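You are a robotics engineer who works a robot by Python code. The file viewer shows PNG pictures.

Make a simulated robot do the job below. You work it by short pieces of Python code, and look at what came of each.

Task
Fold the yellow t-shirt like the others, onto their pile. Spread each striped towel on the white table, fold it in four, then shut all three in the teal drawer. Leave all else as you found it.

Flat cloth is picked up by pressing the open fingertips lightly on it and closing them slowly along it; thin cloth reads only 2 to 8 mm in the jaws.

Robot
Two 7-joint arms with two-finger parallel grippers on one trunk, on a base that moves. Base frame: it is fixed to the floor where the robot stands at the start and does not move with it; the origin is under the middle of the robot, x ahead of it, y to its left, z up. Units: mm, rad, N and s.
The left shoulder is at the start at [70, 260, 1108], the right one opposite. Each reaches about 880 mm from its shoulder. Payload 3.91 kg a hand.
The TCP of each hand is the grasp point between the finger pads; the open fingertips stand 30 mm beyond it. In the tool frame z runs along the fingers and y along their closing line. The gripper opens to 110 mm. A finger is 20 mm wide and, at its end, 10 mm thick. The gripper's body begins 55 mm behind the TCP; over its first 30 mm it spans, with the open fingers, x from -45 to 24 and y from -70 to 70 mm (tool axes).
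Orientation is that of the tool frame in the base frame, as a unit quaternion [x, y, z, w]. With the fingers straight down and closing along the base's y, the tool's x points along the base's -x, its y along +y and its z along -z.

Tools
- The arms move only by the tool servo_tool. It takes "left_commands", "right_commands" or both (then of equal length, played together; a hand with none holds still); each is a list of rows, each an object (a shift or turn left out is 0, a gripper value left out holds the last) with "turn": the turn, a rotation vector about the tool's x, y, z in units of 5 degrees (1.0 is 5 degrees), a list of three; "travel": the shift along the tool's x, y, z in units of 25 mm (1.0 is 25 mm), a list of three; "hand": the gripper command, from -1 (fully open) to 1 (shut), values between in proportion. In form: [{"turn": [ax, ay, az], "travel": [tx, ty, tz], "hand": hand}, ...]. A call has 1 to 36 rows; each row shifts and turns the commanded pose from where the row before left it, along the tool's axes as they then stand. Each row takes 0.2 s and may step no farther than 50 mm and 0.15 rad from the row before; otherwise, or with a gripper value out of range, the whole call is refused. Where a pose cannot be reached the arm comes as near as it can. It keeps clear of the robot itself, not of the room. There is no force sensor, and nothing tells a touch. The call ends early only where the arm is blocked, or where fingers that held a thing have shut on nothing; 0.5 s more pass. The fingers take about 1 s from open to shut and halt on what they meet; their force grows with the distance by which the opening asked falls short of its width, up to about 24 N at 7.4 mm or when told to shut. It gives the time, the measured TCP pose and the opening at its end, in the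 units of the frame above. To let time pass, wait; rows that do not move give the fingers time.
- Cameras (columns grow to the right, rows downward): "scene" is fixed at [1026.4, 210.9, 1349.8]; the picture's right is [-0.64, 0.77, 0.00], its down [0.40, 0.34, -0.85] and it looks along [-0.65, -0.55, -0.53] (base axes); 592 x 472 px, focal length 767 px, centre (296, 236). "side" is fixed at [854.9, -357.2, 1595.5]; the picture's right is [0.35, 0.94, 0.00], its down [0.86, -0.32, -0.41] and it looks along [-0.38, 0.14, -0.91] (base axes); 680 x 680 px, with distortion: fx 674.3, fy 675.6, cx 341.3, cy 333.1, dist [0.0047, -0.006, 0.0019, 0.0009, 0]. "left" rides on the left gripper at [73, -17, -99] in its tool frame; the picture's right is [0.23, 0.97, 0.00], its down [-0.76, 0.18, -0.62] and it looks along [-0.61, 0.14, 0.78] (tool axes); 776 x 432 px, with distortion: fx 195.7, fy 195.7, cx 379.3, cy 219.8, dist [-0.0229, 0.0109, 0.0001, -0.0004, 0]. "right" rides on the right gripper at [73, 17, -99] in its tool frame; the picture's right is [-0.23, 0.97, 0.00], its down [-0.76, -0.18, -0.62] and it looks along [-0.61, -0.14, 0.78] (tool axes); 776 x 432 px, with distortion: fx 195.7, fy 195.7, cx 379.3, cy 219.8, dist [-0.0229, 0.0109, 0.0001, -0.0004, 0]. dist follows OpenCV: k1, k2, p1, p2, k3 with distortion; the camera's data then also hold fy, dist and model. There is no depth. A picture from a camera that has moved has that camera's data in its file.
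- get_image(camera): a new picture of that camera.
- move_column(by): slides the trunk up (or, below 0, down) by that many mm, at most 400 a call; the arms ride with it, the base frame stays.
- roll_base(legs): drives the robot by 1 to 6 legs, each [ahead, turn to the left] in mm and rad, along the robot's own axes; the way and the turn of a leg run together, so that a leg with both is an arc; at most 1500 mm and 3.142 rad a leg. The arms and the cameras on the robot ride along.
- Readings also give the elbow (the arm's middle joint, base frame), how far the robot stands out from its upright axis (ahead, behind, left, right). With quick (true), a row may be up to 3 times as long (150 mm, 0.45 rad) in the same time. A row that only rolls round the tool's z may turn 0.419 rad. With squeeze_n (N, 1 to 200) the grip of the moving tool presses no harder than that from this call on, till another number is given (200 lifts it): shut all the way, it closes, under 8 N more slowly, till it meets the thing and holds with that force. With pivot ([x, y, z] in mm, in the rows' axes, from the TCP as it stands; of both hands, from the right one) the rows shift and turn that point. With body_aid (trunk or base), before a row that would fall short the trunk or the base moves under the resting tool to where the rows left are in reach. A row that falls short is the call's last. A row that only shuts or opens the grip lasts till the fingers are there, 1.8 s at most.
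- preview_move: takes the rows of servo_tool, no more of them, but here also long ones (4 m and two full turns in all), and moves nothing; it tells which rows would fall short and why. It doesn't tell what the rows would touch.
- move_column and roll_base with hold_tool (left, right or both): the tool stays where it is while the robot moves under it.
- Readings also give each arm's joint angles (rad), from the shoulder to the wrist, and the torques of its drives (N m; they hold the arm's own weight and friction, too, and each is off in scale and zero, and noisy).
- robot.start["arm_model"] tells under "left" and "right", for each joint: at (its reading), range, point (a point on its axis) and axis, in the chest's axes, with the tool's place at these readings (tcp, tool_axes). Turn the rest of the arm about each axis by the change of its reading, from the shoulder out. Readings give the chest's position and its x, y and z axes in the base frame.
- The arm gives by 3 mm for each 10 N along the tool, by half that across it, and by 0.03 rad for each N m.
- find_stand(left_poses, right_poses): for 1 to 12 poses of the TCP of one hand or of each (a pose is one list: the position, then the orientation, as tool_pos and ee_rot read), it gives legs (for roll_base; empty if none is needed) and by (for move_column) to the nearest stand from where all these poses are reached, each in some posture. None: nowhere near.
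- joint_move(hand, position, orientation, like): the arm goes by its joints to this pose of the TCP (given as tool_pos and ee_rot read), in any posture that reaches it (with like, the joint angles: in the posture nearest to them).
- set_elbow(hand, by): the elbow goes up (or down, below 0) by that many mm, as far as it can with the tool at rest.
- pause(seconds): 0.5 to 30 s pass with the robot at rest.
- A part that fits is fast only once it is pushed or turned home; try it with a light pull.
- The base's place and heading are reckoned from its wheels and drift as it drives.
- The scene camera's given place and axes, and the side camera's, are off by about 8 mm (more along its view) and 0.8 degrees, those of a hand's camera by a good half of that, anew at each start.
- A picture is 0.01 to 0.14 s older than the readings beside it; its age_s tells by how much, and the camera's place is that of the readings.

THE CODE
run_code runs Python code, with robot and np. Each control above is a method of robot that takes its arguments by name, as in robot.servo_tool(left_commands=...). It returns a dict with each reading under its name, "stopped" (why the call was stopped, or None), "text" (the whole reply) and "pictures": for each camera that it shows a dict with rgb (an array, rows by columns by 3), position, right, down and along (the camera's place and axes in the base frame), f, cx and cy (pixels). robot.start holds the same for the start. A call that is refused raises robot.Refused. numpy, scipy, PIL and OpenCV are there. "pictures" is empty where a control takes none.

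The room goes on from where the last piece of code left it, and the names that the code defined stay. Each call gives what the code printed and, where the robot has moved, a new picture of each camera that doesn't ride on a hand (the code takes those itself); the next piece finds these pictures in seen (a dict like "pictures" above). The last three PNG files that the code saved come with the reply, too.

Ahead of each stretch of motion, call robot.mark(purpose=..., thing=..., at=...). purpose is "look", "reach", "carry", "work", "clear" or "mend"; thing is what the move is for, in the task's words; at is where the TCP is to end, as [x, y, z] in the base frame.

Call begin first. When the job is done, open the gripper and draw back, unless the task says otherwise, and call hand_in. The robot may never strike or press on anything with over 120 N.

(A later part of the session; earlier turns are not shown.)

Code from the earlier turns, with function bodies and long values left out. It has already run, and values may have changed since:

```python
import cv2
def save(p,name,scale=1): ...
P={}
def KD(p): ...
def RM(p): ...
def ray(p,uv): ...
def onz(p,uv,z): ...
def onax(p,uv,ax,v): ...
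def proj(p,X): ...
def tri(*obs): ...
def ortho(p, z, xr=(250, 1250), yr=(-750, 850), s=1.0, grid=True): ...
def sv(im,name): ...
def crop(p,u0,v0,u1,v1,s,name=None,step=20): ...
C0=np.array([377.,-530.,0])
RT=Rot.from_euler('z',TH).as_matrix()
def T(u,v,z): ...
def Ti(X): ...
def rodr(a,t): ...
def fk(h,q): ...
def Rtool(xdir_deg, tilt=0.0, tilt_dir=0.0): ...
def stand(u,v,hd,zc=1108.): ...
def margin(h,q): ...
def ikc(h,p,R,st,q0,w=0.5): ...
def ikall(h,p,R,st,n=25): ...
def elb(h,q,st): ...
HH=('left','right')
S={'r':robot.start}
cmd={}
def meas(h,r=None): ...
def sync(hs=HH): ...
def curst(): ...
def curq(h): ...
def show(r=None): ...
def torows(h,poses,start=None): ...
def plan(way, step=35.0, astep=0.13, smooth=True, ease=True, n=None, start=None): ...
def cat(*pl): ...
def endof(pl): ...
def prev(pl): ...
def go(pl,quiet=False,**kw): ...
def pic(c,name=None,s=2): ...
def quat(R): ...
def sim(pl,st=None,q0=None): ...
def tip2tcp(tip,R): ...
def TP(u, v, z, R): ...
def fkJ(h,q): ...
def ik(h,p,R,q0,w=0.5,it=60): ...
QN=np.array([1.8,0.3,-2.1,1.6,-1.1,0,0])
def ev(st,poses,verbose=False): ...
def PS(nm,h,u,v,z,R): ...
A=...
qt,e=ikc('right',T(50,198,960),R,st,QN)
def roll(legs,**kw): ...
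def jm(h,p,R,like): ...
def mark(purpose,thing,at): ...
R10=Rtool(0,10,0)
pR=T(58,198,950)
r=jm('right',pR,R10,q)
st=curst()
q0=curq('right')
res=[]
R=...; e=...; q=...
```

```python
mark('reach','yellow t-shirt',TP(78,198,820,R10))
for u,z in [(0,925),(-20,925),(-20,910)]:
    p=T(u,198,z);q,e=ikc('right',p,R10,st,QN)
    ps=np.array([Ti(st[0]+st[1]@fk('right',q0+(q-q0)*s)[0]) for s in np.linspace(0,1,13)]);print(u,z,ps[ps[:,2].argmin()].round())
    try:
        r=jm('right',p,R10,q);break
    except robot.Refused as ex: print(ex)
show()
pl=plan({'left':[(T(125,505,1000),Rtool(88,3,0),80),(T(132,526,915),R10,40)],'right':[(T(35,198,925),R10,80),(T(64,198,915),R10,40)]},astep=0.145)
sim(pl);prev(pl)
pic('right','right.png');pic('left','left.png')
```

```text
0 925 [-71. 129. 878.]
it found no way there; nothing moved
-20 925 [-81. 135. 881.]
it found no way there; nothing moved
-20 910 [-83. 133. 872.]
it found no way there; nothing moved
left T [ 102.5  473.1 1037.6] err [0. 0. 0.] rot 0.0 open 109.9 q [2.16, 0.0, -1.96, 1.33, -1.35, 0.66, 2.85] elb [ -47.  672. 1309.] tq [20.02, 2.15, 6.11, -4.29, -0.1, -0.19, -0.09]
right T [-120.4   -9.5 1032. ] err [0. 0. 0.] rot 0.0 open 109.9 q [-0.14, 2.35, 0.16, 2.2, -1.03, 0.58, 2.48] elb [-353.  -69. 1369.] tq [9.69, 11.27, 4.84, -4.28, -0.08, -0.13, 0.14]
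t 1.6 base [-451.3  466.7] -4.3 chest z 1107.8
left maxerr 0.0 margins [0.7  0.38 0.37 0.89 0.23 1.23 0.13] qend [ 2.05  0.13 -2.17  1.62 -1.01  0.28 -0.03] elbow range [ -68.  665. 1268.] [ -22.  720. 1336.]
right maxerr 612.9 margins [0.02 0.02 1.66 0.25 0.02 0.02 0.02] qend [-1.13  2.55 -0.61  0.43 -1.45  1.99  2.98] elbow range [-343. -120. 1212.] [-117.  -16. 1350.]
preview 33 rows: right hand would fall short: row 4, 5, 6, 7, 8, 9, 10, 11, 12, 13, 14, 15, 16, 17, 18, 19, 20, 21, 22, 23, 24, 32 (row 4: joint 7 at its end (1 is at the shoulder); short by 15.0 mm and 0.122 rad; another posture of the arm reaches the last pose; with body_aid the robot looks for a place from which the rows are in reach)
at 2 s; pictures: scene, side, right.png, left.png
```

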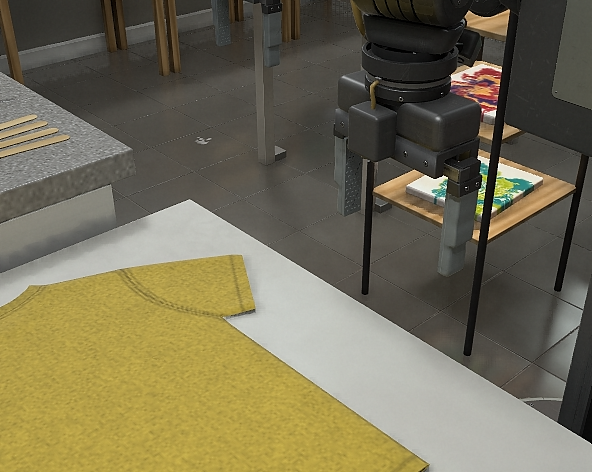

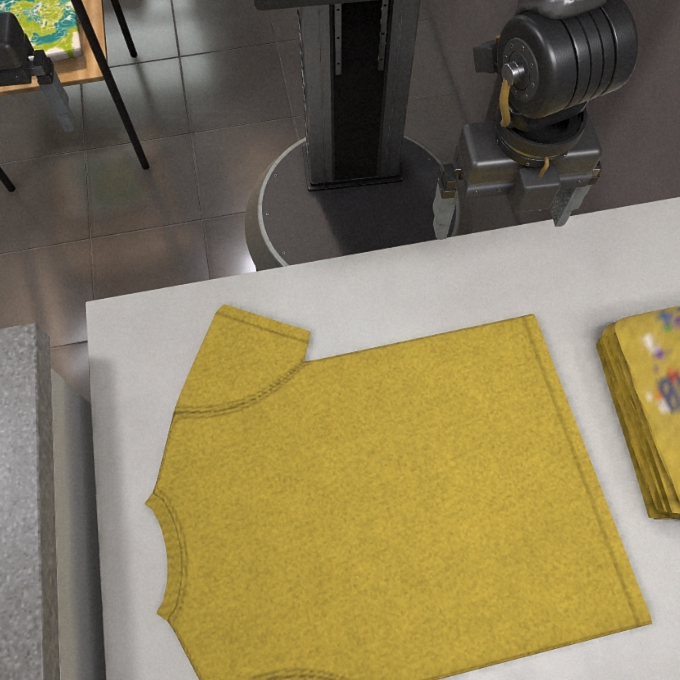

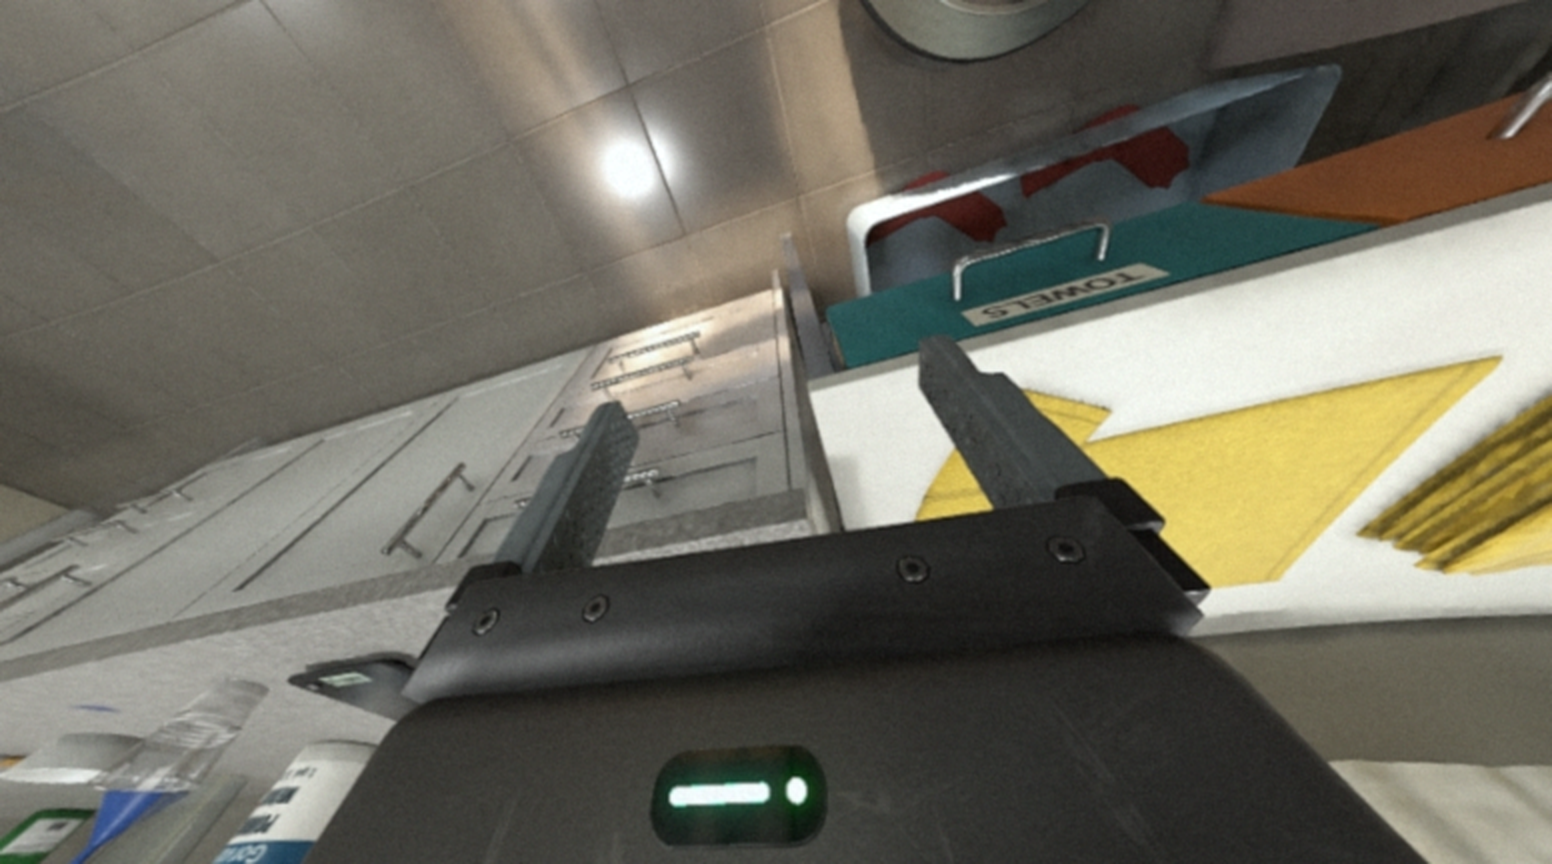

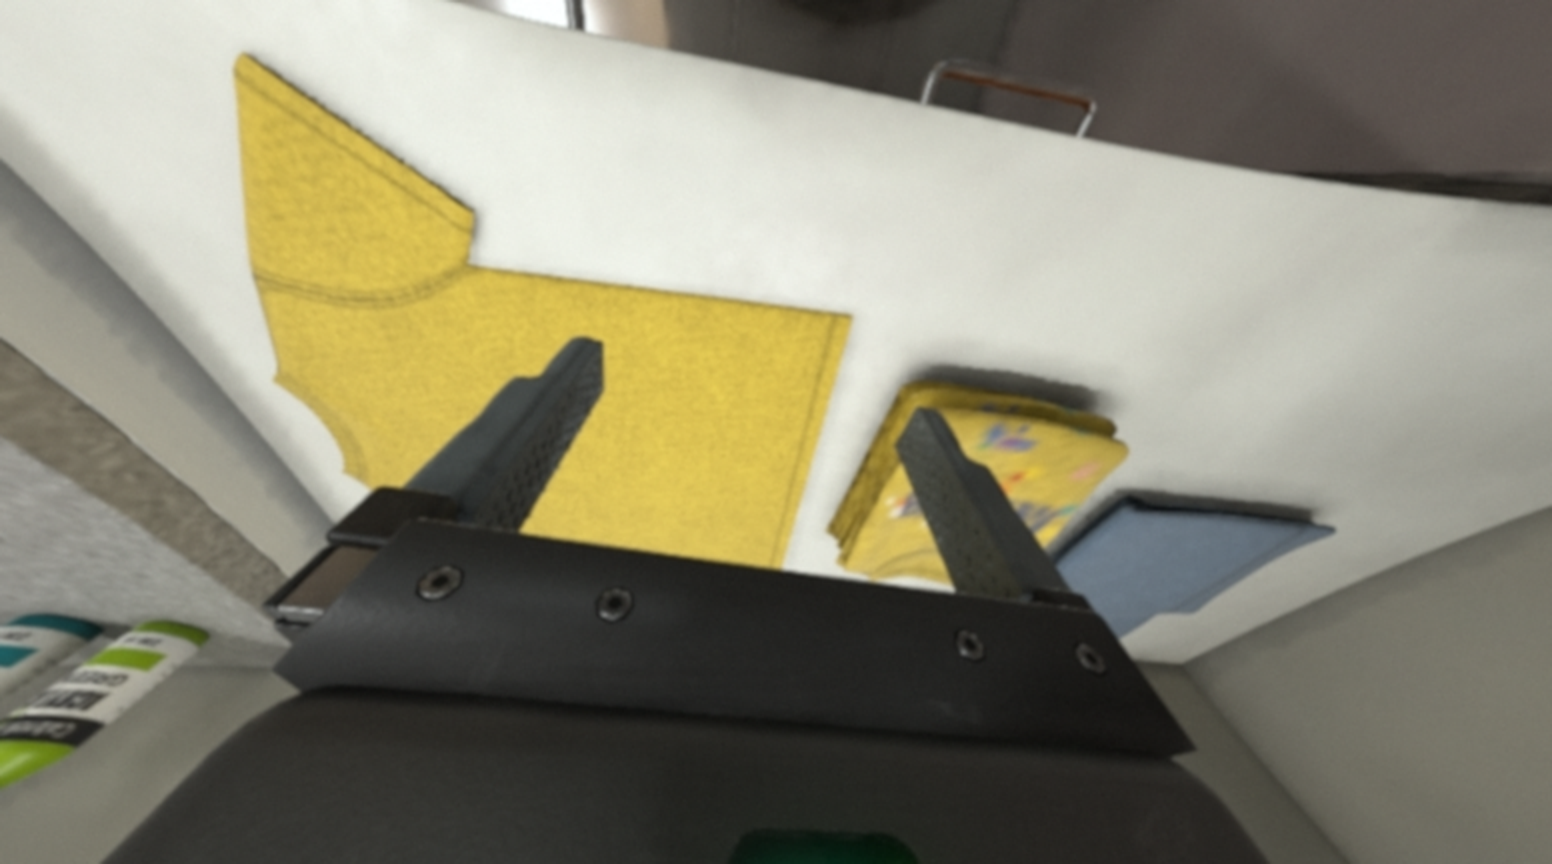

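```python
st=curst();q0=curq('right');res=[]
for u in (-100,-40,20,80):
  for v in (0,100,198):
    for z in (960,1000,1040):
      for tl in (0,30,60):
       for yaw in (0,-90):
        R=Rtool(yaw,tl,0);p=T(u,v,z)
        for qs in (QN,np.array([0.5,1.0,-0.3,2.0,-0.5,1.2,0])):
          q,e=ikc('right',p,R,st,qs)
          if e>1 or q[1]>1.45: continue
          ps=np.array([st[0]+st[1]@fk('right',q0+(q-q0)*s)[0] for s in np.linspace(0,1,11)])
          d=(ps[-1]-ps[0]);d/=np.linalg.norm(d);off=np.linalg.norm(np.cross(ps-ps[0],d),axis=1).max()
          res.append((round(min(ps[0,2],ps[-1,2])-ps[:,2].min()),round(off),u,v,z,tl,yaw,q.round(2).tolist()))
for x in sorted(res)[:40]: print(x)
```

```text
(10, 88, 80, 0, 960, 60, 0, [1.0, 1.34, -0.9, 2.16, -0.79, -0.63, -1.2])
(27, 93, 80, 0, 1000, 60, 0, [1.14, 1.32, -0.87, 2.17, -0.98, -0.58, -1.08])
(33, 78, 20, 0, 1040, 60, 0, [1.28, 1.44, -0.85, 2.36, -1.15, -0.47, -0.87])
(36, 116, 80, 0, 960, 60, -90, [1.86, 1.37, -1.94, 2.17, -0.55, -0.61, 0.41])
(40, 86, -100, 198, 960, 0, -90, [2.33, 0.62, -2.12, 2.45, -1.07, 0.34, 1.67])
(40, 86, -100, 198, 960, 0, -90, [2.33, 0.62, -2.12, 2.45, -1.07, 0.34, 1.67])
(40, 86, -100, 198, 960, 0, 0, [2.33, 0.62, -2.12, 2.45, -1.07, 0.34, 0.1])
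(40, 86, -100, 198, 960, 0, 0, [2.33, 0.62, -2.12, 2.45, -1.07, 0.34, 0.1])
(42, 118, 80, 0, 960, 60, 0, [2.01, 1.35, -2.13, 2.17, -0.5, -0.61, -1.15])
(43, 98, 80, 0, 1040, 60, 0, [1.39, 1.31, -1.0, 2.17, -1.1, -0.51, -0.98])
(53, 99, -40, 198, 960, 0, -90, [2.28, 0.57, -2.16, 2.22, -1.09, 0.37, 1.49])
(53, 99, -40, 198, 960, 0, -90, [2.28, 0.57, -2.16, 2.22, -1.09, 0.37, 1.49])
(53, 99, -40, 198, 960, 0, 0, [2.28, 0.57, -2.16, 2.22, -1.09, 0.37, -0.08])
(53, 99, -40, 198, 960, 0, 0, [2.28, 0.57, -2.16, 2.22, -1.09, 0.37, -0.08])
(53, 121, -40, 0, 960, 30, -90, [2.45, 1.32, -2.24, 2.33, -1.25, -0.14, 0.89])
(53, 121, -40, 0, 960, 30, 0, [2.44, 1.32, -2.23, 2.33, -1.25, -0.14, -0.68])
(53, 121, -40, 0, 960, 30, 0, [2.45, 1.32, -2.24, 2.33, -1.25, -0.14, -0.68])
(54, 127, 80, 100, 960, 60, -90, [1.42, 1.1, -1.32, 2.32, -1.11, -0.88, 0.86])
(54, 127, 80, 100, 960, 60, 0, [1.43, 1.1, -1.33, 2.32, -1.1, -0.88, -0.71])
(55, 98, -100, 100, 960, 0, -90, [2.42, 0.88, -2.27, 2.39, -1.21, 0.35, 1.31])
(55, 98, -100, 100, 960, 0, -90, [2.42, 0.88, -2.27, 2.39, -1.21, 0.35, 1.31])
(55, 98, -100, 100, 960, 0, 0, [2.42, 0.88, -2.27, 2.39, -1.21, 0.35, -0.26])
(55, 98, -100, 100, 960, 0, 0, [2.42, 0.88, -2.27, 2.39, -1.21, 0.35, -0.26])
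(57, 116, 80, 0, 1000, 60, -90, [1.99, 1.36, -1.91, 2.18, -0.72, -0.55, 0.52])
(58, 81, -100, 198, 1000, 0, -90, [2.45, 0.62, -2.11, 2.41, -1.07, 0.47, 1.65])
(58, 81, -100, 198, 1000, 0, -90, [2.45, 0.63, -2.11, 2.41, -1.07, 0.47, 1.65])
(58, 81, -100, 198, 1000, 0, 0, [2.45, 0.62, -2.11, 2.41, -1.07, 0.47, 0.08])
(58, 81, -100, 198, 1000, 0, 0, [2.45, 0.63, -2.11, 2.41, -1.07, 0.47, 0.08])
(61, 120, 20, 0, 960, 30, 0, [2.27, 1.2, -2.14, 2.13, -1.16, -0.14, -0.75])
(62, 120, 20, 0, 960, 30, -90, [2.3, 1.19, -2.18, 2.13, -1.14, -0.13, 0.82])
(62, 120, 20, 0, 960, 30, 0, [2.3, 1.19, -2.18, 2.13, -1.14, -0.13, -0.75])
(63, 117, 80, 0, 1000, 60, 0, [2.13, 1.34, -2.1, 2.18, -0.67, -0.55, -1.04])
(65, 130, 80, 100, 960, 60, -90, [1.87, 1.09, -1.94, 2.32, -0.8, -0.88, 0.86])
(66, 108, -100, 0, 960, 0, -90, [2.53, 1.1, -2.4, 2.2, -1.39, 0.35, 0.89])
(66, 108, -100, 0, 960, 0, 0, [2.53, 1.1, -2.41, 2.2, -1.39, 0.35, -0.68])
(66, 108, -100, 0, 960, 0, 0, [2.53, 1.1, -2.4, 2.2, -1.39, 0.35, -0.68])
(67, 110, -40, 100, 960, 0, -90, [2.34, 0.79, -2.27, 2.16, -1.2, 0.37, 1.18])
(67, 110, -40, 100, 960, 0, -90, [2.34, 0.79, -2.27, 2.16, -1.2, 0.37, 1.18])
(67, 110, -40, 100, 960, 0, 0, [2.34, 0.79, -2.27, 2.16, -1.2, 0.37, -0.39])
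(67, 110, -40, 100, 960, 0, 0, [2.34, 0.79, -2.27, 2.16, -1.2, 0.37, -0.39])
at 2 s; pictures: none, as the robot has not moved
```

```python
mark('reach','yellow t-shirt',TP(78,198,820,R10))
for u,v,z,tl,yaw in [(-100,198,950,0,0),(-100,198,930,0,0),(-100,198,940,0,-90),(-100,198,940,0,180)]:
    R=Rtool(yaw,tl,0);p=T(u,v,z);q,e=ikc('right',p,R,st,QN if yaw!=180 else QN+[0,0,0,0,0,0,2.5])
    if e>1: print('no ik');continue
    ps=np.array([Ti(st[0]+st[1]@fk('right',q0+(q-q0)*s)[0]) for s in np.linspace(0,1,13)]);print(u,z,ps[ps[:,2].argmin()].round(),q.round(2))
    try:
        r=jm('right',p,R,q);break
    except robot.Refused as ex: print(ex)
show()
```

```text
-100 950 [-125.  113.  914.] [ 2.3   0.62 -2.12  2.45 -1.07  0.3   0.1 ]
it found no way there; nothing moved
-100 930 [-117.  159.  901.] [ 2.24  0.61 -2.13  2.46 -1.07  0.23  0.11]
it found no way there; nothing moved
-100 940 [-116.  160.  908.] [ 2.27  0.62 -2.13  2.45 -1.07  0.27  1.68]
it found no way there; nothing moved
no ik
left T [ 102.5  473.1 1037.6] err [0. 0. 0.] rot 0.0 open 109.9 q [2.16, 0.0, -1.96, 1.33, -1.35, 0.66, 2.85] elb [ -47.  672. 1309.] tq [20.02, 2.15, 6.11, -4.29, -0.1, -0.19, -0.09]
right T [-120.4   -9.5 1032. ] err [0. 0. 0.] rot 0.0 open 109.9 q [-0.14, 2.35, 0.16, 2.2, -1.03, 0.58, 2.48] elb [-353.  -69. 1369.] tq [9.69, 11.27, 4.84, -4.28, -0.08, -0.13, 0.14]
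t 1.6 base [-451.3  466.7] -4.3 chest z 1107.8
at 2 s; pictures: scene, side
```

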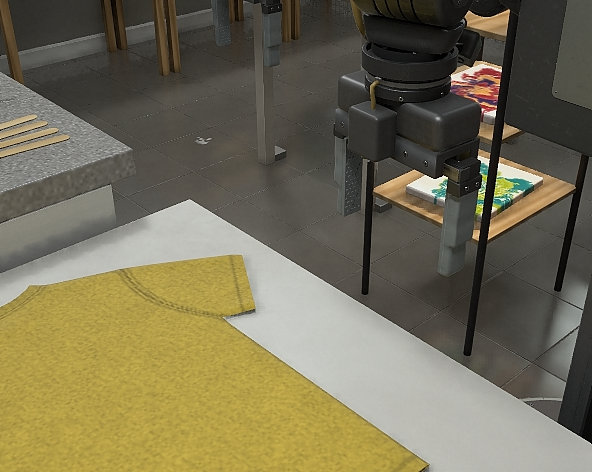

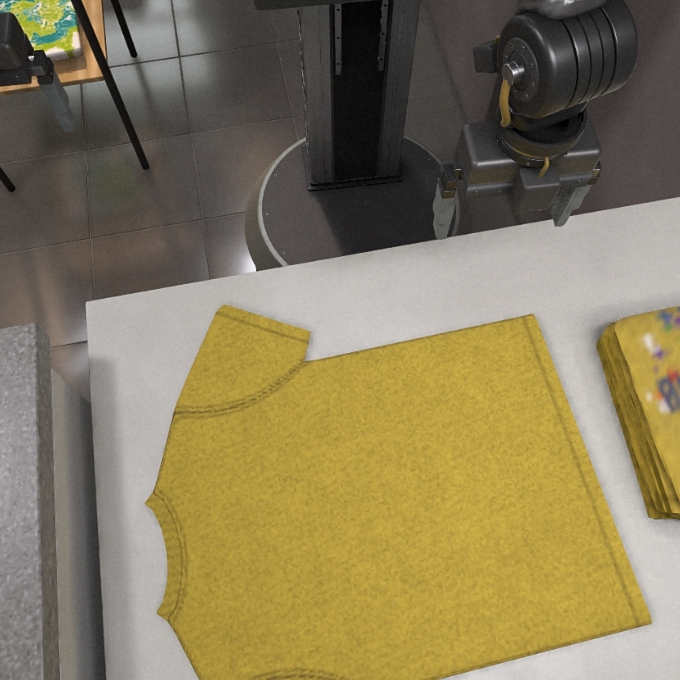

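```python
st=curst();q0=curq('right');res=[]
for u in (0,50,100):
  for v in (40,120,198):
    for z in (960,1000,1040):
      for tl in (60,75,90):
       for yaw in (180,-90):
        R=Rtool(yaw,tl,0);p=T(u,v,z)
        for qs in (np.array([0.5,1.0,-0.3,2.2,-1.0,0,2.0 if yaw==180 else 0.5]),):
          q,e=ikc('right',p,R,st,qs)
          if e>1 or q[1]>1.35: continue
          ps=np.array([st[0]+st[1]@fk('right',q0+(q-q0)*s)[0] for s in np.linspace(0,1,11)])
          d=(ps[-1]-ps[0]);d/=np.linalg.norm(d);off=np.linalg.norm(np.cross(ps-ps[0],d),axis=1).max()
          res.append((round(min(ps[0,2],ps[-1,2])-ps[:,2].min()),round(off),u,v,z,tl,yaw,q.round(2).tolist(),elb('right',q,st).round().tolist()))
for x in sorted(res)[:50]: print(x)
```

```text
(0, 20, 100, 40, 960, 90, -90, [0.12, 0.65, 0.06, 2.17, -0.23, -0.64, -0.79], [-352.0, -33.0, 813.0])
(0, 20, 100, 40, 960, 90, 180, [0.12, 0.65, 0.06, 2.17, -0.23, -0.64, 0.78], [-353.0, -33.0, 813.0])
(0, 28, 50, 40, 960, 90, -90, [-0.03, 0.63, 0.2, 2.31, -0.3, -0.64, -0.74], [-398.0, -28.0, 805.0])
(0, 28, 50, 40, 960, 90, 180, [-0.04, 0.64, 0.2, 2.31, -0.29, -0.64, 0.83], [-398.0, -29.0, 806.0])
(0, 32, 50, 40, 960, 75, -90, [0.14, 1.0, 0.04, 2.35, -0.64, -0.84, -0.11], [-366.0, -120.0, 909.0])
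(0, 32, 50, 40, 960, 75, 180, [0.14, 1.0, 0.04, 2.35, -0.64, -0.84, 1.46], [-366.0, -120.0, 909.0])
(0, 37, 100, 120, 960, 90, -90, [0.17, 0.31, 0.05, 2.26, -0.24, -0.81, -1.09], [-321.0, 77.0, 758.0])
(0, 37, 100, 120, 960, 90, 180, [0.17, 0.32, 0.04, 2.26, -0.23, -0.81, 0.48], [-321.0, 76.0, 759.0])
(0, 39, 0, 40, 960, 90, -90, [-0.19, 0.6, 0.36, 2.43, -0.38, -0.62, -0.68], [-446.0, -19.0, 802.0])
(0, 40, 0, 40, 960, 90, 180, [-0.19, 0.61, 0.35, 2.43, -0.36, -0.62, 0.89], [-447.0, -22.0, 804.0])
(0, 43, 100, 40, 960, 75, -90, [0.32, 0.93, -0.11, 2.2, -0.62, -0.83, -0.2], [-322.0, -107.0, 901.0])
(0, 43, 100, 40, 960, 75, 180, [0.32, 0.93, -0.11, 2.2, -0.62, -0.83, 1.37], [-322.0, -106.0, 900.0])
(5, 24, 0, 40, 960, 75, -90, [-0.16, 1.13, 0.16, 2.49, -0.44, -0.85, -0.11], [-421.0, -143.0, 949.0])
(5, 24, 0, 40, 960, 75, 180, [-0.16, 1.14, 0.16, 2.49, -0.42, -0.85, 1.46], [-421.0, -145.0, 952.0])
(6, 42, 50, 120, 960, 90, -90, [0.07, 0.23, 0.23, 2.41, -0.47, -0.83, -0.99], [-354.0, 104.0, 744.0])
(6, 42, 50, 120, 960, 90, 180, [0.06, 0.24, 0.21, 2.41, -0.45, -0.83, 0.58], [-356.0, 100.0, 745.0])
(6, 54, 100, 198, 960, 90, -90, [0.16, -0.01, -0.05, 2.29, -0.03, -0.89, -1.55], [-309.0, 200.0, 739.0])
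(6, 54, 100, 198, 960, 90, 180, [0.16, -0.01, -0.05, 2.29, -0.02, -0.89, 0.02], [-309.0, 199.0, 739.0])
(10, 28, 100, 40, 1000, 90, -90, [0.2, 0.71, 0.07, 2.22, -0.34, -0.73, -0.64], [-332.0, -53.0, 834.0])
(10, 28, 100, 40, 1000, 90, 180, [0.2, 0.71, 0.07, 2.22, -0.34, -0.73, 0.93], [-332.0, -53.0, 835.0])
(17, 88, 50, 40, 960, 60, 180, [0.85, 1.25, -0.63, 2.34, -1.08, -0.75, 2.15], [-309.0, -160.0, 1036.0])
(17, 89, 50, 40, 960, 60, -90, [0.85, 1.25, -0.63, 2.34, -1.08, -0.75, 0.58], [-309.0, -160.0, 1036.0])
(18, 60, 100, 40, 1000, 75, -90, [0.49, 1.01, -0.16, 2.23, -0.82, -0.84, 0.05], [-300.0, -124.0, 940.0])
(18, 60, 100, 40, 1000, 75, 180, [0.49, 1.01, -0.16, 2.23, -0.82, -0.84, 1.62], [-300.0, -124.0, 940.0])
(19, 36, 50, 40, 1000, 90, -90, [0.05, 0.72, 0.22, 2.36, -0.42, -0.74, -0.56], [-375.0, -55.0, 829.0])
(19, 36, 50, 40, 1000, 90, 180, [0.05, 0.72, 0.22, 2.36, -0.41, -0.74, 1.01], [-376.0, -57.0, 830.0])
(19, 81, 100, 120, 960, 75, -90, [0.44, 0.73, -0.21, 2.3, -0.74, -1.09, -0.18], [-270.0, -55.0, 861.0])
(19, 81, 100, 120, 960, 75, 180, [0.44, 0.73, -0.21, 2.3, -0.74, -1.09, 1.39], [-270.0, -55.0, 861.0])
(20, 99, 100, 40, 960, 60, -90, [0.89, 1.13, -0.64, 2.16, -1.07, -0.74, 0.45], [-272.0, -143.0, 1015.0])
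(20, 99, 100, 40, 960, 60, 180, [0.89, 1.13, -0.63, 2.16, -1.07, -0.74, 2.02], [-272.0, -143.0, 1015.0])
(22, 49, 50, 40, 1000, 75, -90, [0.33, 1.12, -0.05, 2.39, -0.84, -0.84, 0.19], [-342.0, -143.0, 959.0])
(22, 49, 50, 40, 1000, 75, 180, [0.33, 1.12, -0.05, 2.39, -0.83, -0.84, 1.76], [-342.0, -143.0, 960.0])
(22, 63, 50, 198, 960, 90, -90, [0.05, -0.04, 0.01, 2.44, -0.12, -0.92, -1.52], [-350.0, 214.0, 732.0])
(22, 63, 50, 198, 960, 90, 180, [0.05, -0.04, 0.0, 2.44, -0.12, -0.92, 0.05], [-350.0, 213.0, 732.0])
(24, 47, 100, 120, 1000, 90, -90, [0.27, 0.35, 0.08, 2.31, -0.4, -0.93, -0.92], [-288.0, 62.0, 773.0])
(24, 47, 100, 120, 1000, 90, 180, [0.27, 0.35, 0.07, 2.31, -0.39, -0.93, 0.65], [-289.0, 60.0, 774.0])
(31, 49, 0, 40, 1000, 90, -90, [-0.19, 0.88, 0.24, 2.49, -0.18, -0.73, -0.54], [-439.0, -93.0, 871.0])
(32, 36, 100, 40, 1040, 90, -90, [0.31, 0.79, 0.06, 2.25, -0.48, -0.79, -0.45], [-311.0, -77.0, 866.0])
(32, 36, 100, 40, 1040, 90, 180, [0.31, 0.8, 0.06, 2.25, -0.48, -0.79, 1.12], [-311.0, -77.0, 866.0])
(32, 49, 0, 40, 1000, 90, 180, [-0.2, 0.89, 0.24, 2.49, -0.17, -0.73, 1.02], [-439.0, -95.0, 872.0])
(32, 87, 50, 120, 960, 75, -90, [0.41, 0.81, -0.17, 2.47, -1.01, -1.13, 0.16], [-287.0, -78.0, 877.0])
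(32, 87, 50, 120, 960, 75, 180, [0.41, 0.82, -0.17, 2.47, -1.0, -1.13, 1.73], [-288.0, -79.0, 879.0])
(33, 61, 100, 198, 1000, 90, -90, [0.26, -0.03, -0.03, 2.34, -0.07, -1.03, -1.53], [-275.0, 205.0, 750.0])
(33, 61, 100, 198, 1000, 90, 180, [0.26, -0.03, -0.03, 2.34, -0.07, -1.03, 0.04], [-275.0, 205.0, 750.0])
(36, 54, 50, 120, 1000, 90, -90, [0.18, 0.36, 0.2, 2.47, -0.59, -0.96, -0.74], [-319.0, 56.0, 767.0])
(36, 54, 50, 120, 1000, 90, 180, [0.18, 0.36, 0.19, 2.47, -0.58, -0.96, 0.83], [-320.0, 55.0, 767.0])
(37, 74, 100, 40, 1040, 75, -90, [0.7, 1.06, -0.25, 2.24, -1.02, -0.82, 0.28], [-277.0, -134.0, 980.0])
(37, 74, 100, 40, 1040, 75, 180, [0.7, 1.06, -0.25, 2.24, -1.02, -0.82, 1.85], [-277.0, -134.0, 980.0])
(38, 63, 50, 40, 1040, 75, -90, [0.61, 1.19, -0.19, 2.41, -1.05, -0.8, 0.46], [-317.0, -155.0, 1005.0])
(38, 63, 50, 40, 1040, 75, 180, [0.61, 1.19, -0.19, 2.41, -1.05, -0.8, 2.03], [-318.0, -155.0, 1006.0])
at 2 s; pictures: none, as the robot has not moved
```

```python
mark('look','striped towels',T(100,120,980))
for u,v,z,tl,yaw in [(100,120,970,75,180),(100,120,1000,90,180),(100,120,960,90,180)]:
    R=Rtool(yaw,tl,0);p=T(u,v,z);q,e=ikc('right',p,R,st,np.array([0.5,1.0,-0.3,2.2,-1.0,0,2.0]))
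    if e>1: print('no ik');continue
    try:
        r=jm('right',p,R,q);break
    except robot.Refused as ex: print(ex)
show()
p=pic('right');Pwall=p
sv(cv2.resize(np.ascontiguousarray(p['rgb'][::-1,::-1]),None,fx=2,fy=2,interpolation=cv2.INTER_CUBIC),'right.png')
```

```text
left T [ 103.   473.6 1037.4] err [ 0.4  0.6 -0.2] rot 0.0 open 109.9 q [2.16, 0.0, -1.96, 1.33, -1.35, 0.66, 2.85] elb [ -48.  672. 1309.] tq [19.49, 1.2, 5.58, -3.44, -0.13, -0.15, -0.04]
right T [100.4 120.1 969.7] err [ 0.4  0.1 -0.3] rot 0.2 open 109.9 q [0.83, 1.07, -0.92, 2.31, -0.3, -1.09, 1.53] elb [-262. -130.  986.] tq [14.48, 7.26, 7.6, 2.33, 1.57, -0.04, 0.12]
t 4.7 base [-451.3  466.7] -4.3 chest z 1107.5
at 5 s; pictures: scene, side, right.png
```

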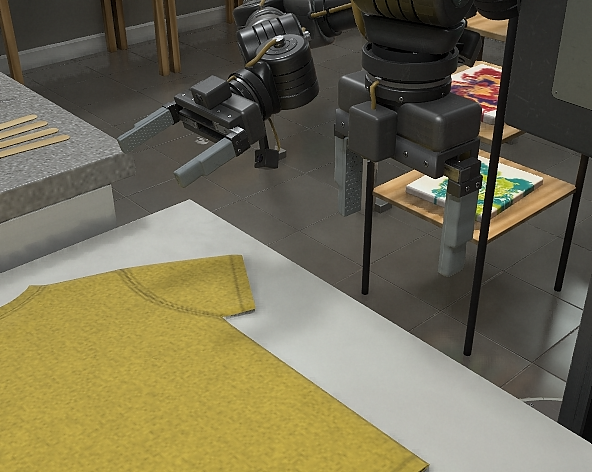

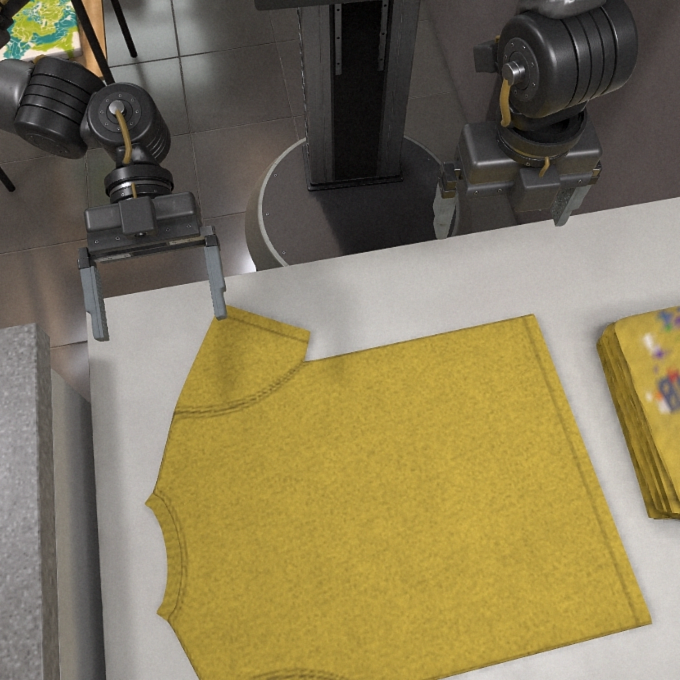

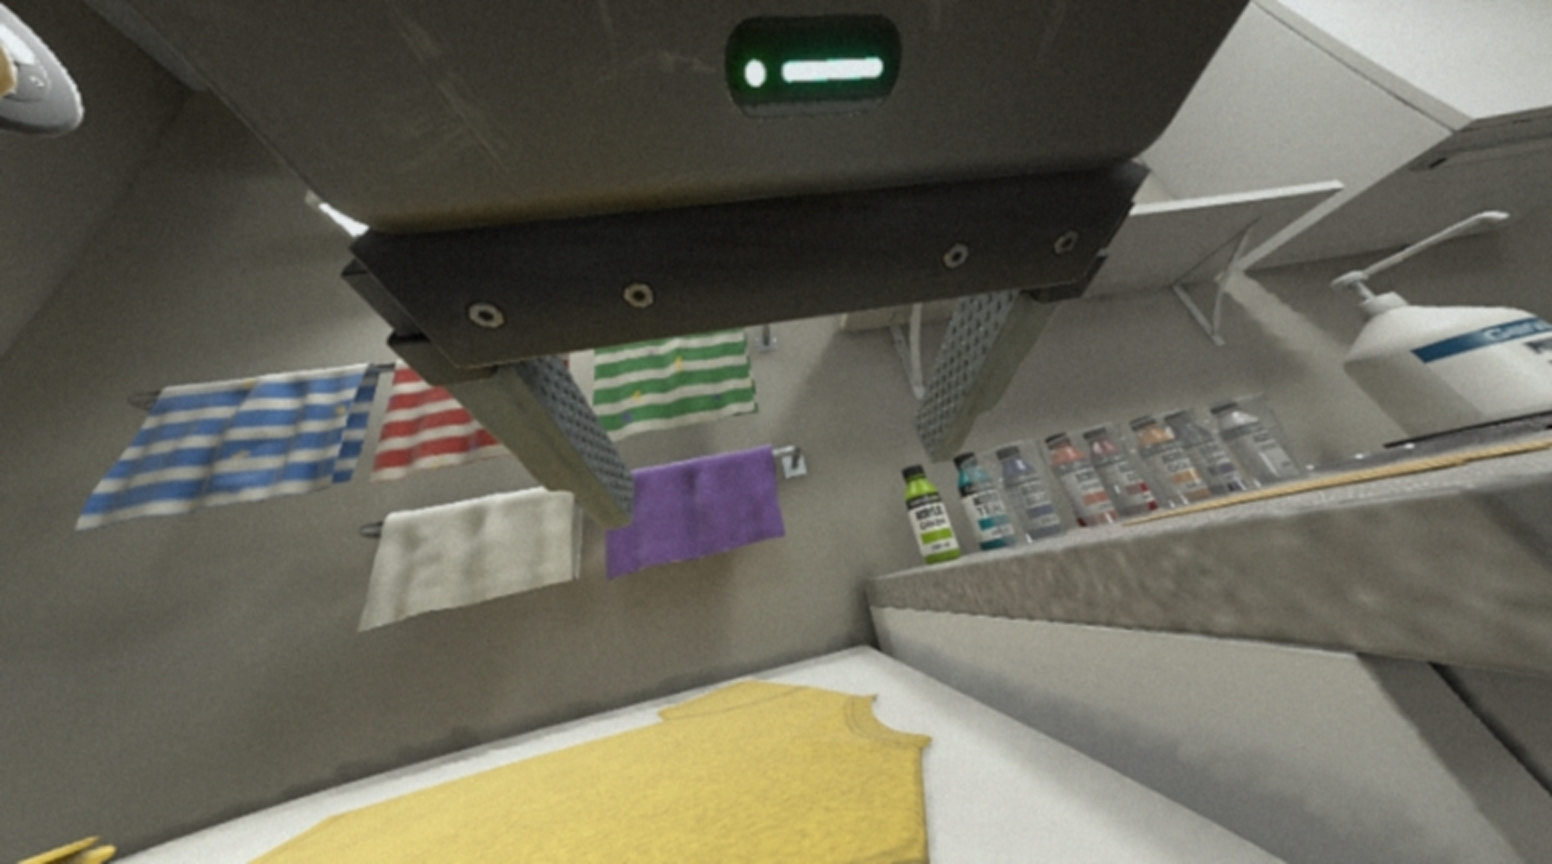

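```python
def grid_draw(im,ar,br,s,stepg=100):
    # rows: a from ar[1] down to ar[0]; cols: b from br[1] down to br[0]
    ov=im.copy()
    for x in range(int(np.ceil(ar[0]/stepg)*stepg),int(ar[1]),stepg):
        r=int(round((ar[1]-x)*s)); cv2.line(ov,(0,r),(im.shape[1],r),(0,255,255),1)
        for I in (im,ov): cv2.putText(I,str(x),(2,r-2),0,0.45,(255,0,0),1)
    for y in range(int(np.ceil(br[0]/stepg)*stepg),int(br[1]),stepg):
        c=int(round((br[1]-y)*s)); cv2.line(ov,(c,0),(c,im.shape[0]),(0,255,255),1)
        for I in (im,ov): cv2.putText(I,str(y),(c+2,12),0,0.45,(255,0,0),1)
    return cv2.addWeighted(im,0.7,ov,0.3,0)
def sample(p,Xt):
    X=C0+Xt@RT.T
    c=(X-np.array(p['position']))@RM(p).T
    uv=proj(p,X);bad=(c[...,2]<=0)|(np.hypot(c[...,0],c[...,1])>2.7*c[...,2])
    uv=np.nan_to_num(uv,nan=-10).clip(-10,3000).astype(np.float32);uv[bad]=-10
    return np.ascontiguousarray(cv2.remap(np.asarray(p['rgb']).astype(np.uint8),uv[...,0],uv[...,1],cv2.INTER_CUBIC))
def top(p,z,ur=(-100,720),vr=(-50,900),s=1.4,g=50):
    V,U=np.meshgrid(vr[1]-np.arange(int((vr[1]-vr[0])*s))/s,ur[1]-np.arange(int((ur[1]-ur[0])*s))/s)
    im=sample(p,np.stack([U,V,np.full_like(U,z)],-1))
    return grid_draw(im,ur,vr,s,g) if g else im
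def front(p,u,zr=(800,1900),vr=(-400,1300),s=0.9,g=100):
    V,Z=np.meshgrid(vr[1]-np.arange(int((vr[1]-vr[0])*s))/s,zr[1]-np.arange(int((zr[1]-zr[0])*s))/s)
    im=sample(p,np.stack([np.full_like(V,u),V,Z],-1))
    return grid_draw(im,zr,vr,s,g) if g else im
def tp(p,uv,ax,val):
    o,d=ray(p,uv);o=Ti(o);d=d@RT;return o+d*(val-o[ax])/d[ax]
sv(front(Pwall,630),'a.png')
Rr=Rtool(0,10,0)
pl=plan({'left':[(T(110,490,1010),Rtool(118,2,0),90),(T(120,510,970),Rtool(60,5,0),65),(T(132,526,915),R10,40)],
         'right':[(T(85,150,975),Rtool(-120,45,0),90),(T(70,180,955),Rtool(-60,22,0),65),(T(64,198,915),R10,40)]},astep=0.145)
sim(pl);prev(pl)
```

```text
left maxerr 0.0 margins [0.71 0.39 0.38 0.89 0.24 1.26 0.15] qend [ 2.05  0.13 -2.17  1.62 -1.01  0.28 -0.03] elbow range [ -65.  669. 1268.] [ -22.  721. 1334.]
right maxerr 0.0 margins [0.79 0.91 0.39 0.2  0.39 0.93 1.05] qend [ 2.1   0.51 -2.18  1.94 -1.05  0.15 -0.27] elbow range [-254. -132. 1002.] [-109.   19. 1278.]
preview 25 rows: every row is in reach
at 5 s; pictures: scene, side, a.png
```

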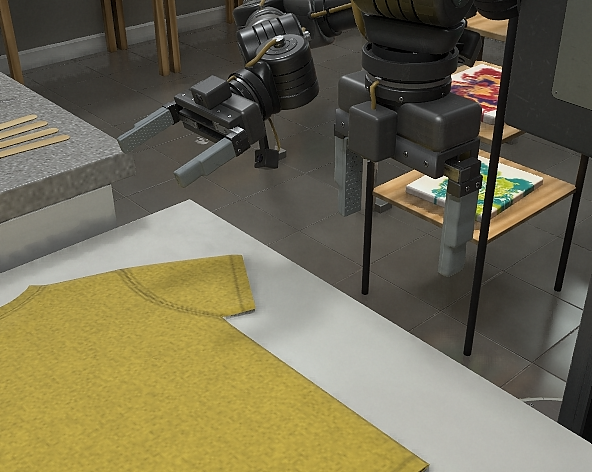

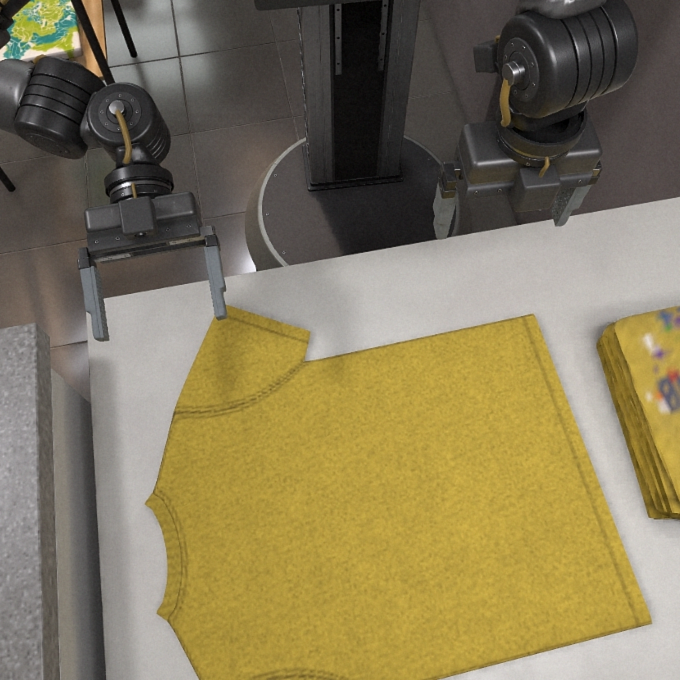

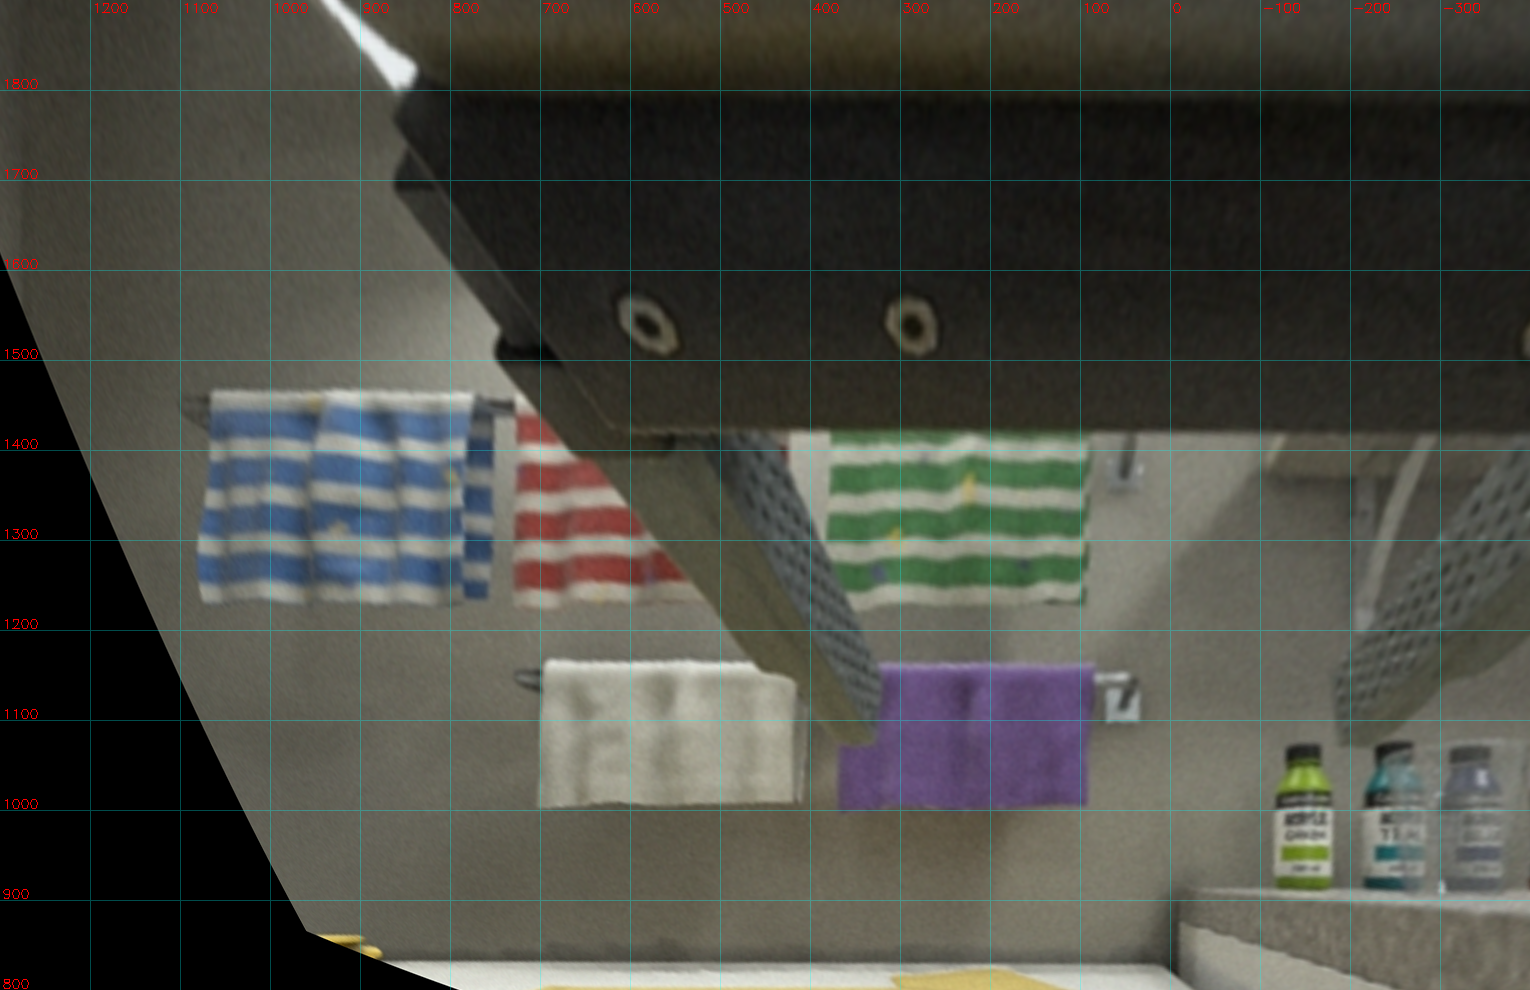

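```python
mark('reach','yellow t-shirt',TP(78,198,820,R10))
go(pl)
a=top(pic('left'),823,(50,300),(420,650),3.5,25);b=top(pic('right'),823,(-20,230),(80,310),3.5,25)
sv(np.hstack([a,b]),'a.png')
sv(np.vstack([P['left']['rgb'],P['right']['rgb']]),'b.png')
```

```text
left T [132.4 526.7 914.5] err [ 0.4  0.7 -0.5] rot 0.2 open 39.1 q [2.09, 0.11, -2.24, 1.63, -0.94, 0.3, 0.0] elb [ -27.  714. 1278.] tq [19.99, -0.34, 5.99, -3.47, 0.05, -0.25, -0.08]
right T [ 64.  198.4 915.3] err [-0.   0.4  0.3] rot 0.2 open 39.1 q [2.02, 0.55, -2.03, 1.93, -1.18, 0.12, -0.3] elb [-104.    7. 1242.] tq [20.48, -1.8, 6.31, -2.47, 0.18, -0.46, 0.0]
t 10.5 base [-451.3  466.7] -4.3 chest z 1108.1
at 11 s; pictures: scene, side, a.png, b.png
```

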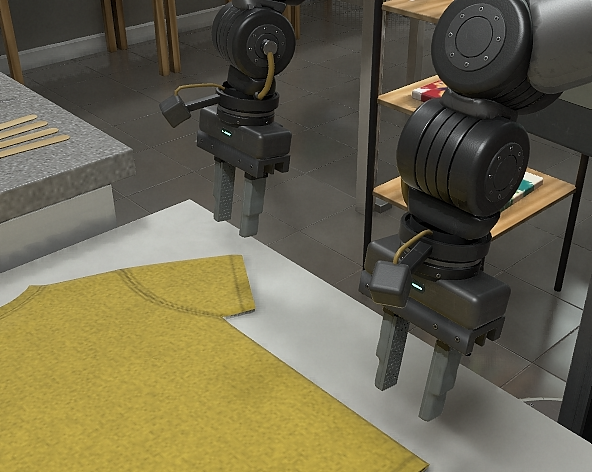

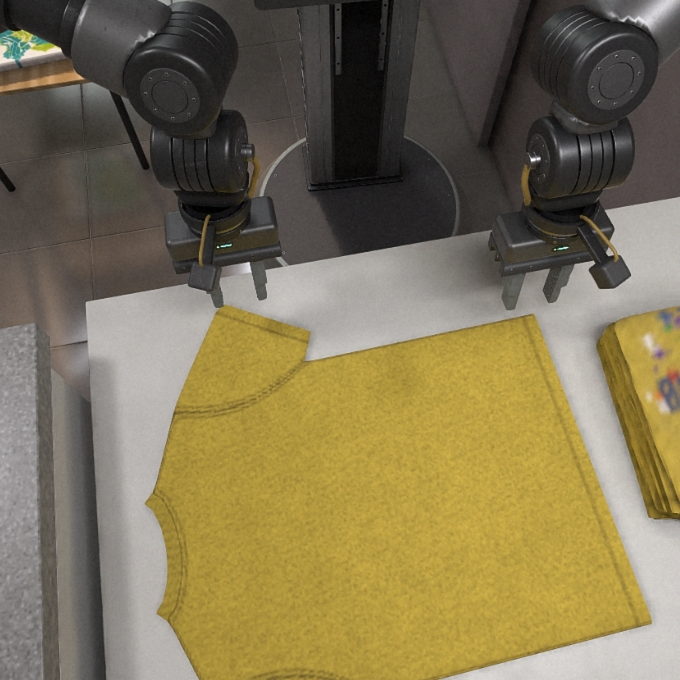

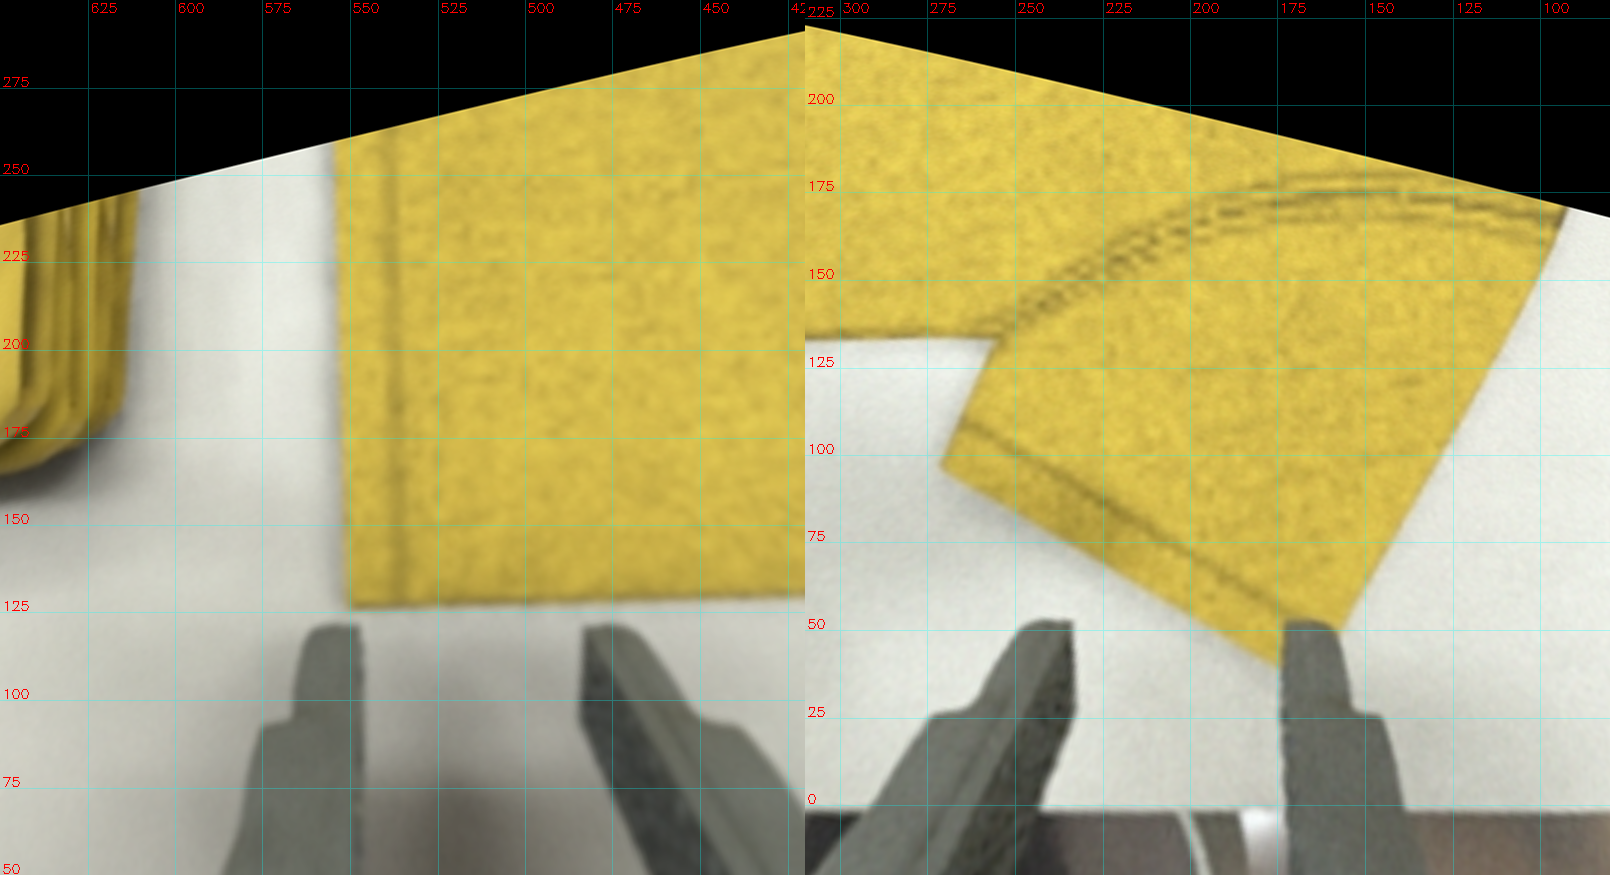

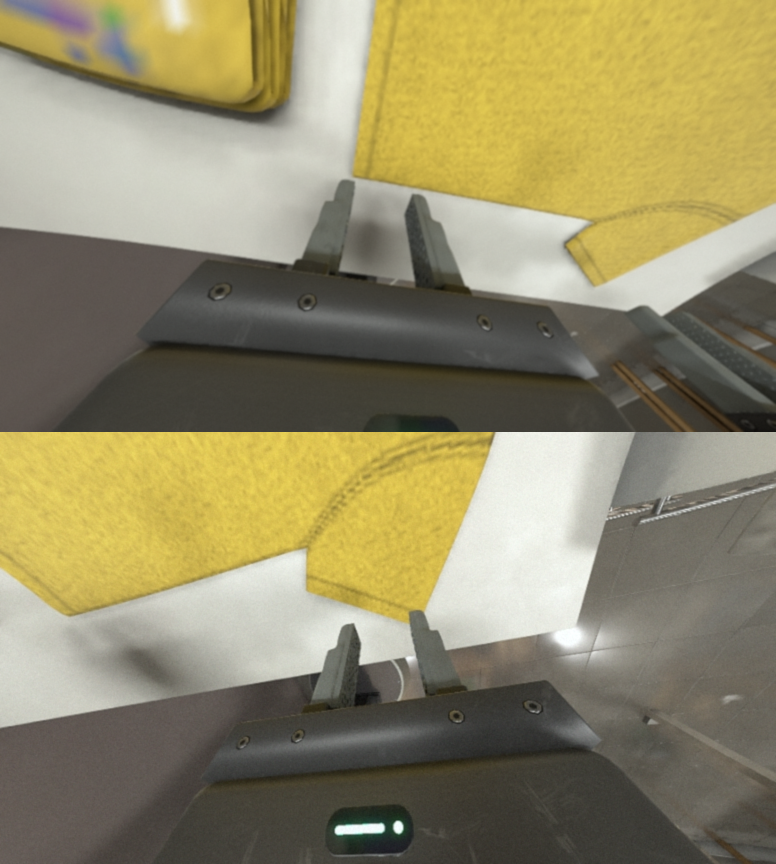

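```python
LOG=[]
_pic=pic
def pic(c,name=None,s=2):
    p=_pic(c,name,s);p['cam']=c;p['r']={k:v for k,v in S['r'].items() if k!='pictures'};LOG.append(p);return p
pic('left');pic('right');pic('side');pic('scene')
def force(h,r,r0):
    # force on the tool (table frame) from the change in torques
    q=np.array(r[h+'_joint angles']);_,_,J=fkJ(h,q);dt=np.array(r[h+'_joint torques'])-np.array(r0[h+'_joint torques'])
    f=np.linalg.lstsq(J[:3].T/1000,-dt,rcond=None)[0];return (curst()[1]@f)@RT
gL=(141,519);gR=(75,194)
mark('reach','yellow t-shirt',TP(*gR,822,R10))
r0=S['r']
pl=plan({'left':[(TP(*gL,836,R10),R10,40),(TP(*gL,822,R10),R10,40)],'right':[(TP(*gR,836,R10),R10,40),(TP(*gR,822,R10),R10,40)]},step=18)
go(pl)
for h in HH: print(h,force(h,S['r'],r0).round(1))
sv(np.vstack([crop(pic('left'),280,120,500,280,4),crop(pic('right'),280,120,500,280,4)]),'a.png')
crop(pic('scene'),180,230,480,472,4,'b.png')
```

```text
left T [136.6 519.9 853. ] err [ 0.8  0.9 -0.3] rot 0.2 open 39.1 q [1.94, 0.1, -2.21, 1.58, -0.96, 0.18, -0.03] elb [  -5.  709. 1226.] tq [21.02, -1.13, 6.08, -2.37, 0.13, -0.31, -0.07]
right T [ 70.6 194.3 853.8] err [0.8 0.3 0.5] rot 0.2 open 39.1 q [1.89, 0.55, -2.07, 1.88, -1.12, 0.0, -0.34] elb [ -89.    6. 1200.] tq [21.71, -1.47, 6.86, -1.49, 0.22, -0.35, 0.08]
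t 11.8 base [-451.3  466.7] -4.3 chest z 1107.7
left [ 3.1 -0.3 -2.8]
right [ 3.3  0.2 -4.3]
at 12 s; pictures: scene, side, a.png, b.png
```

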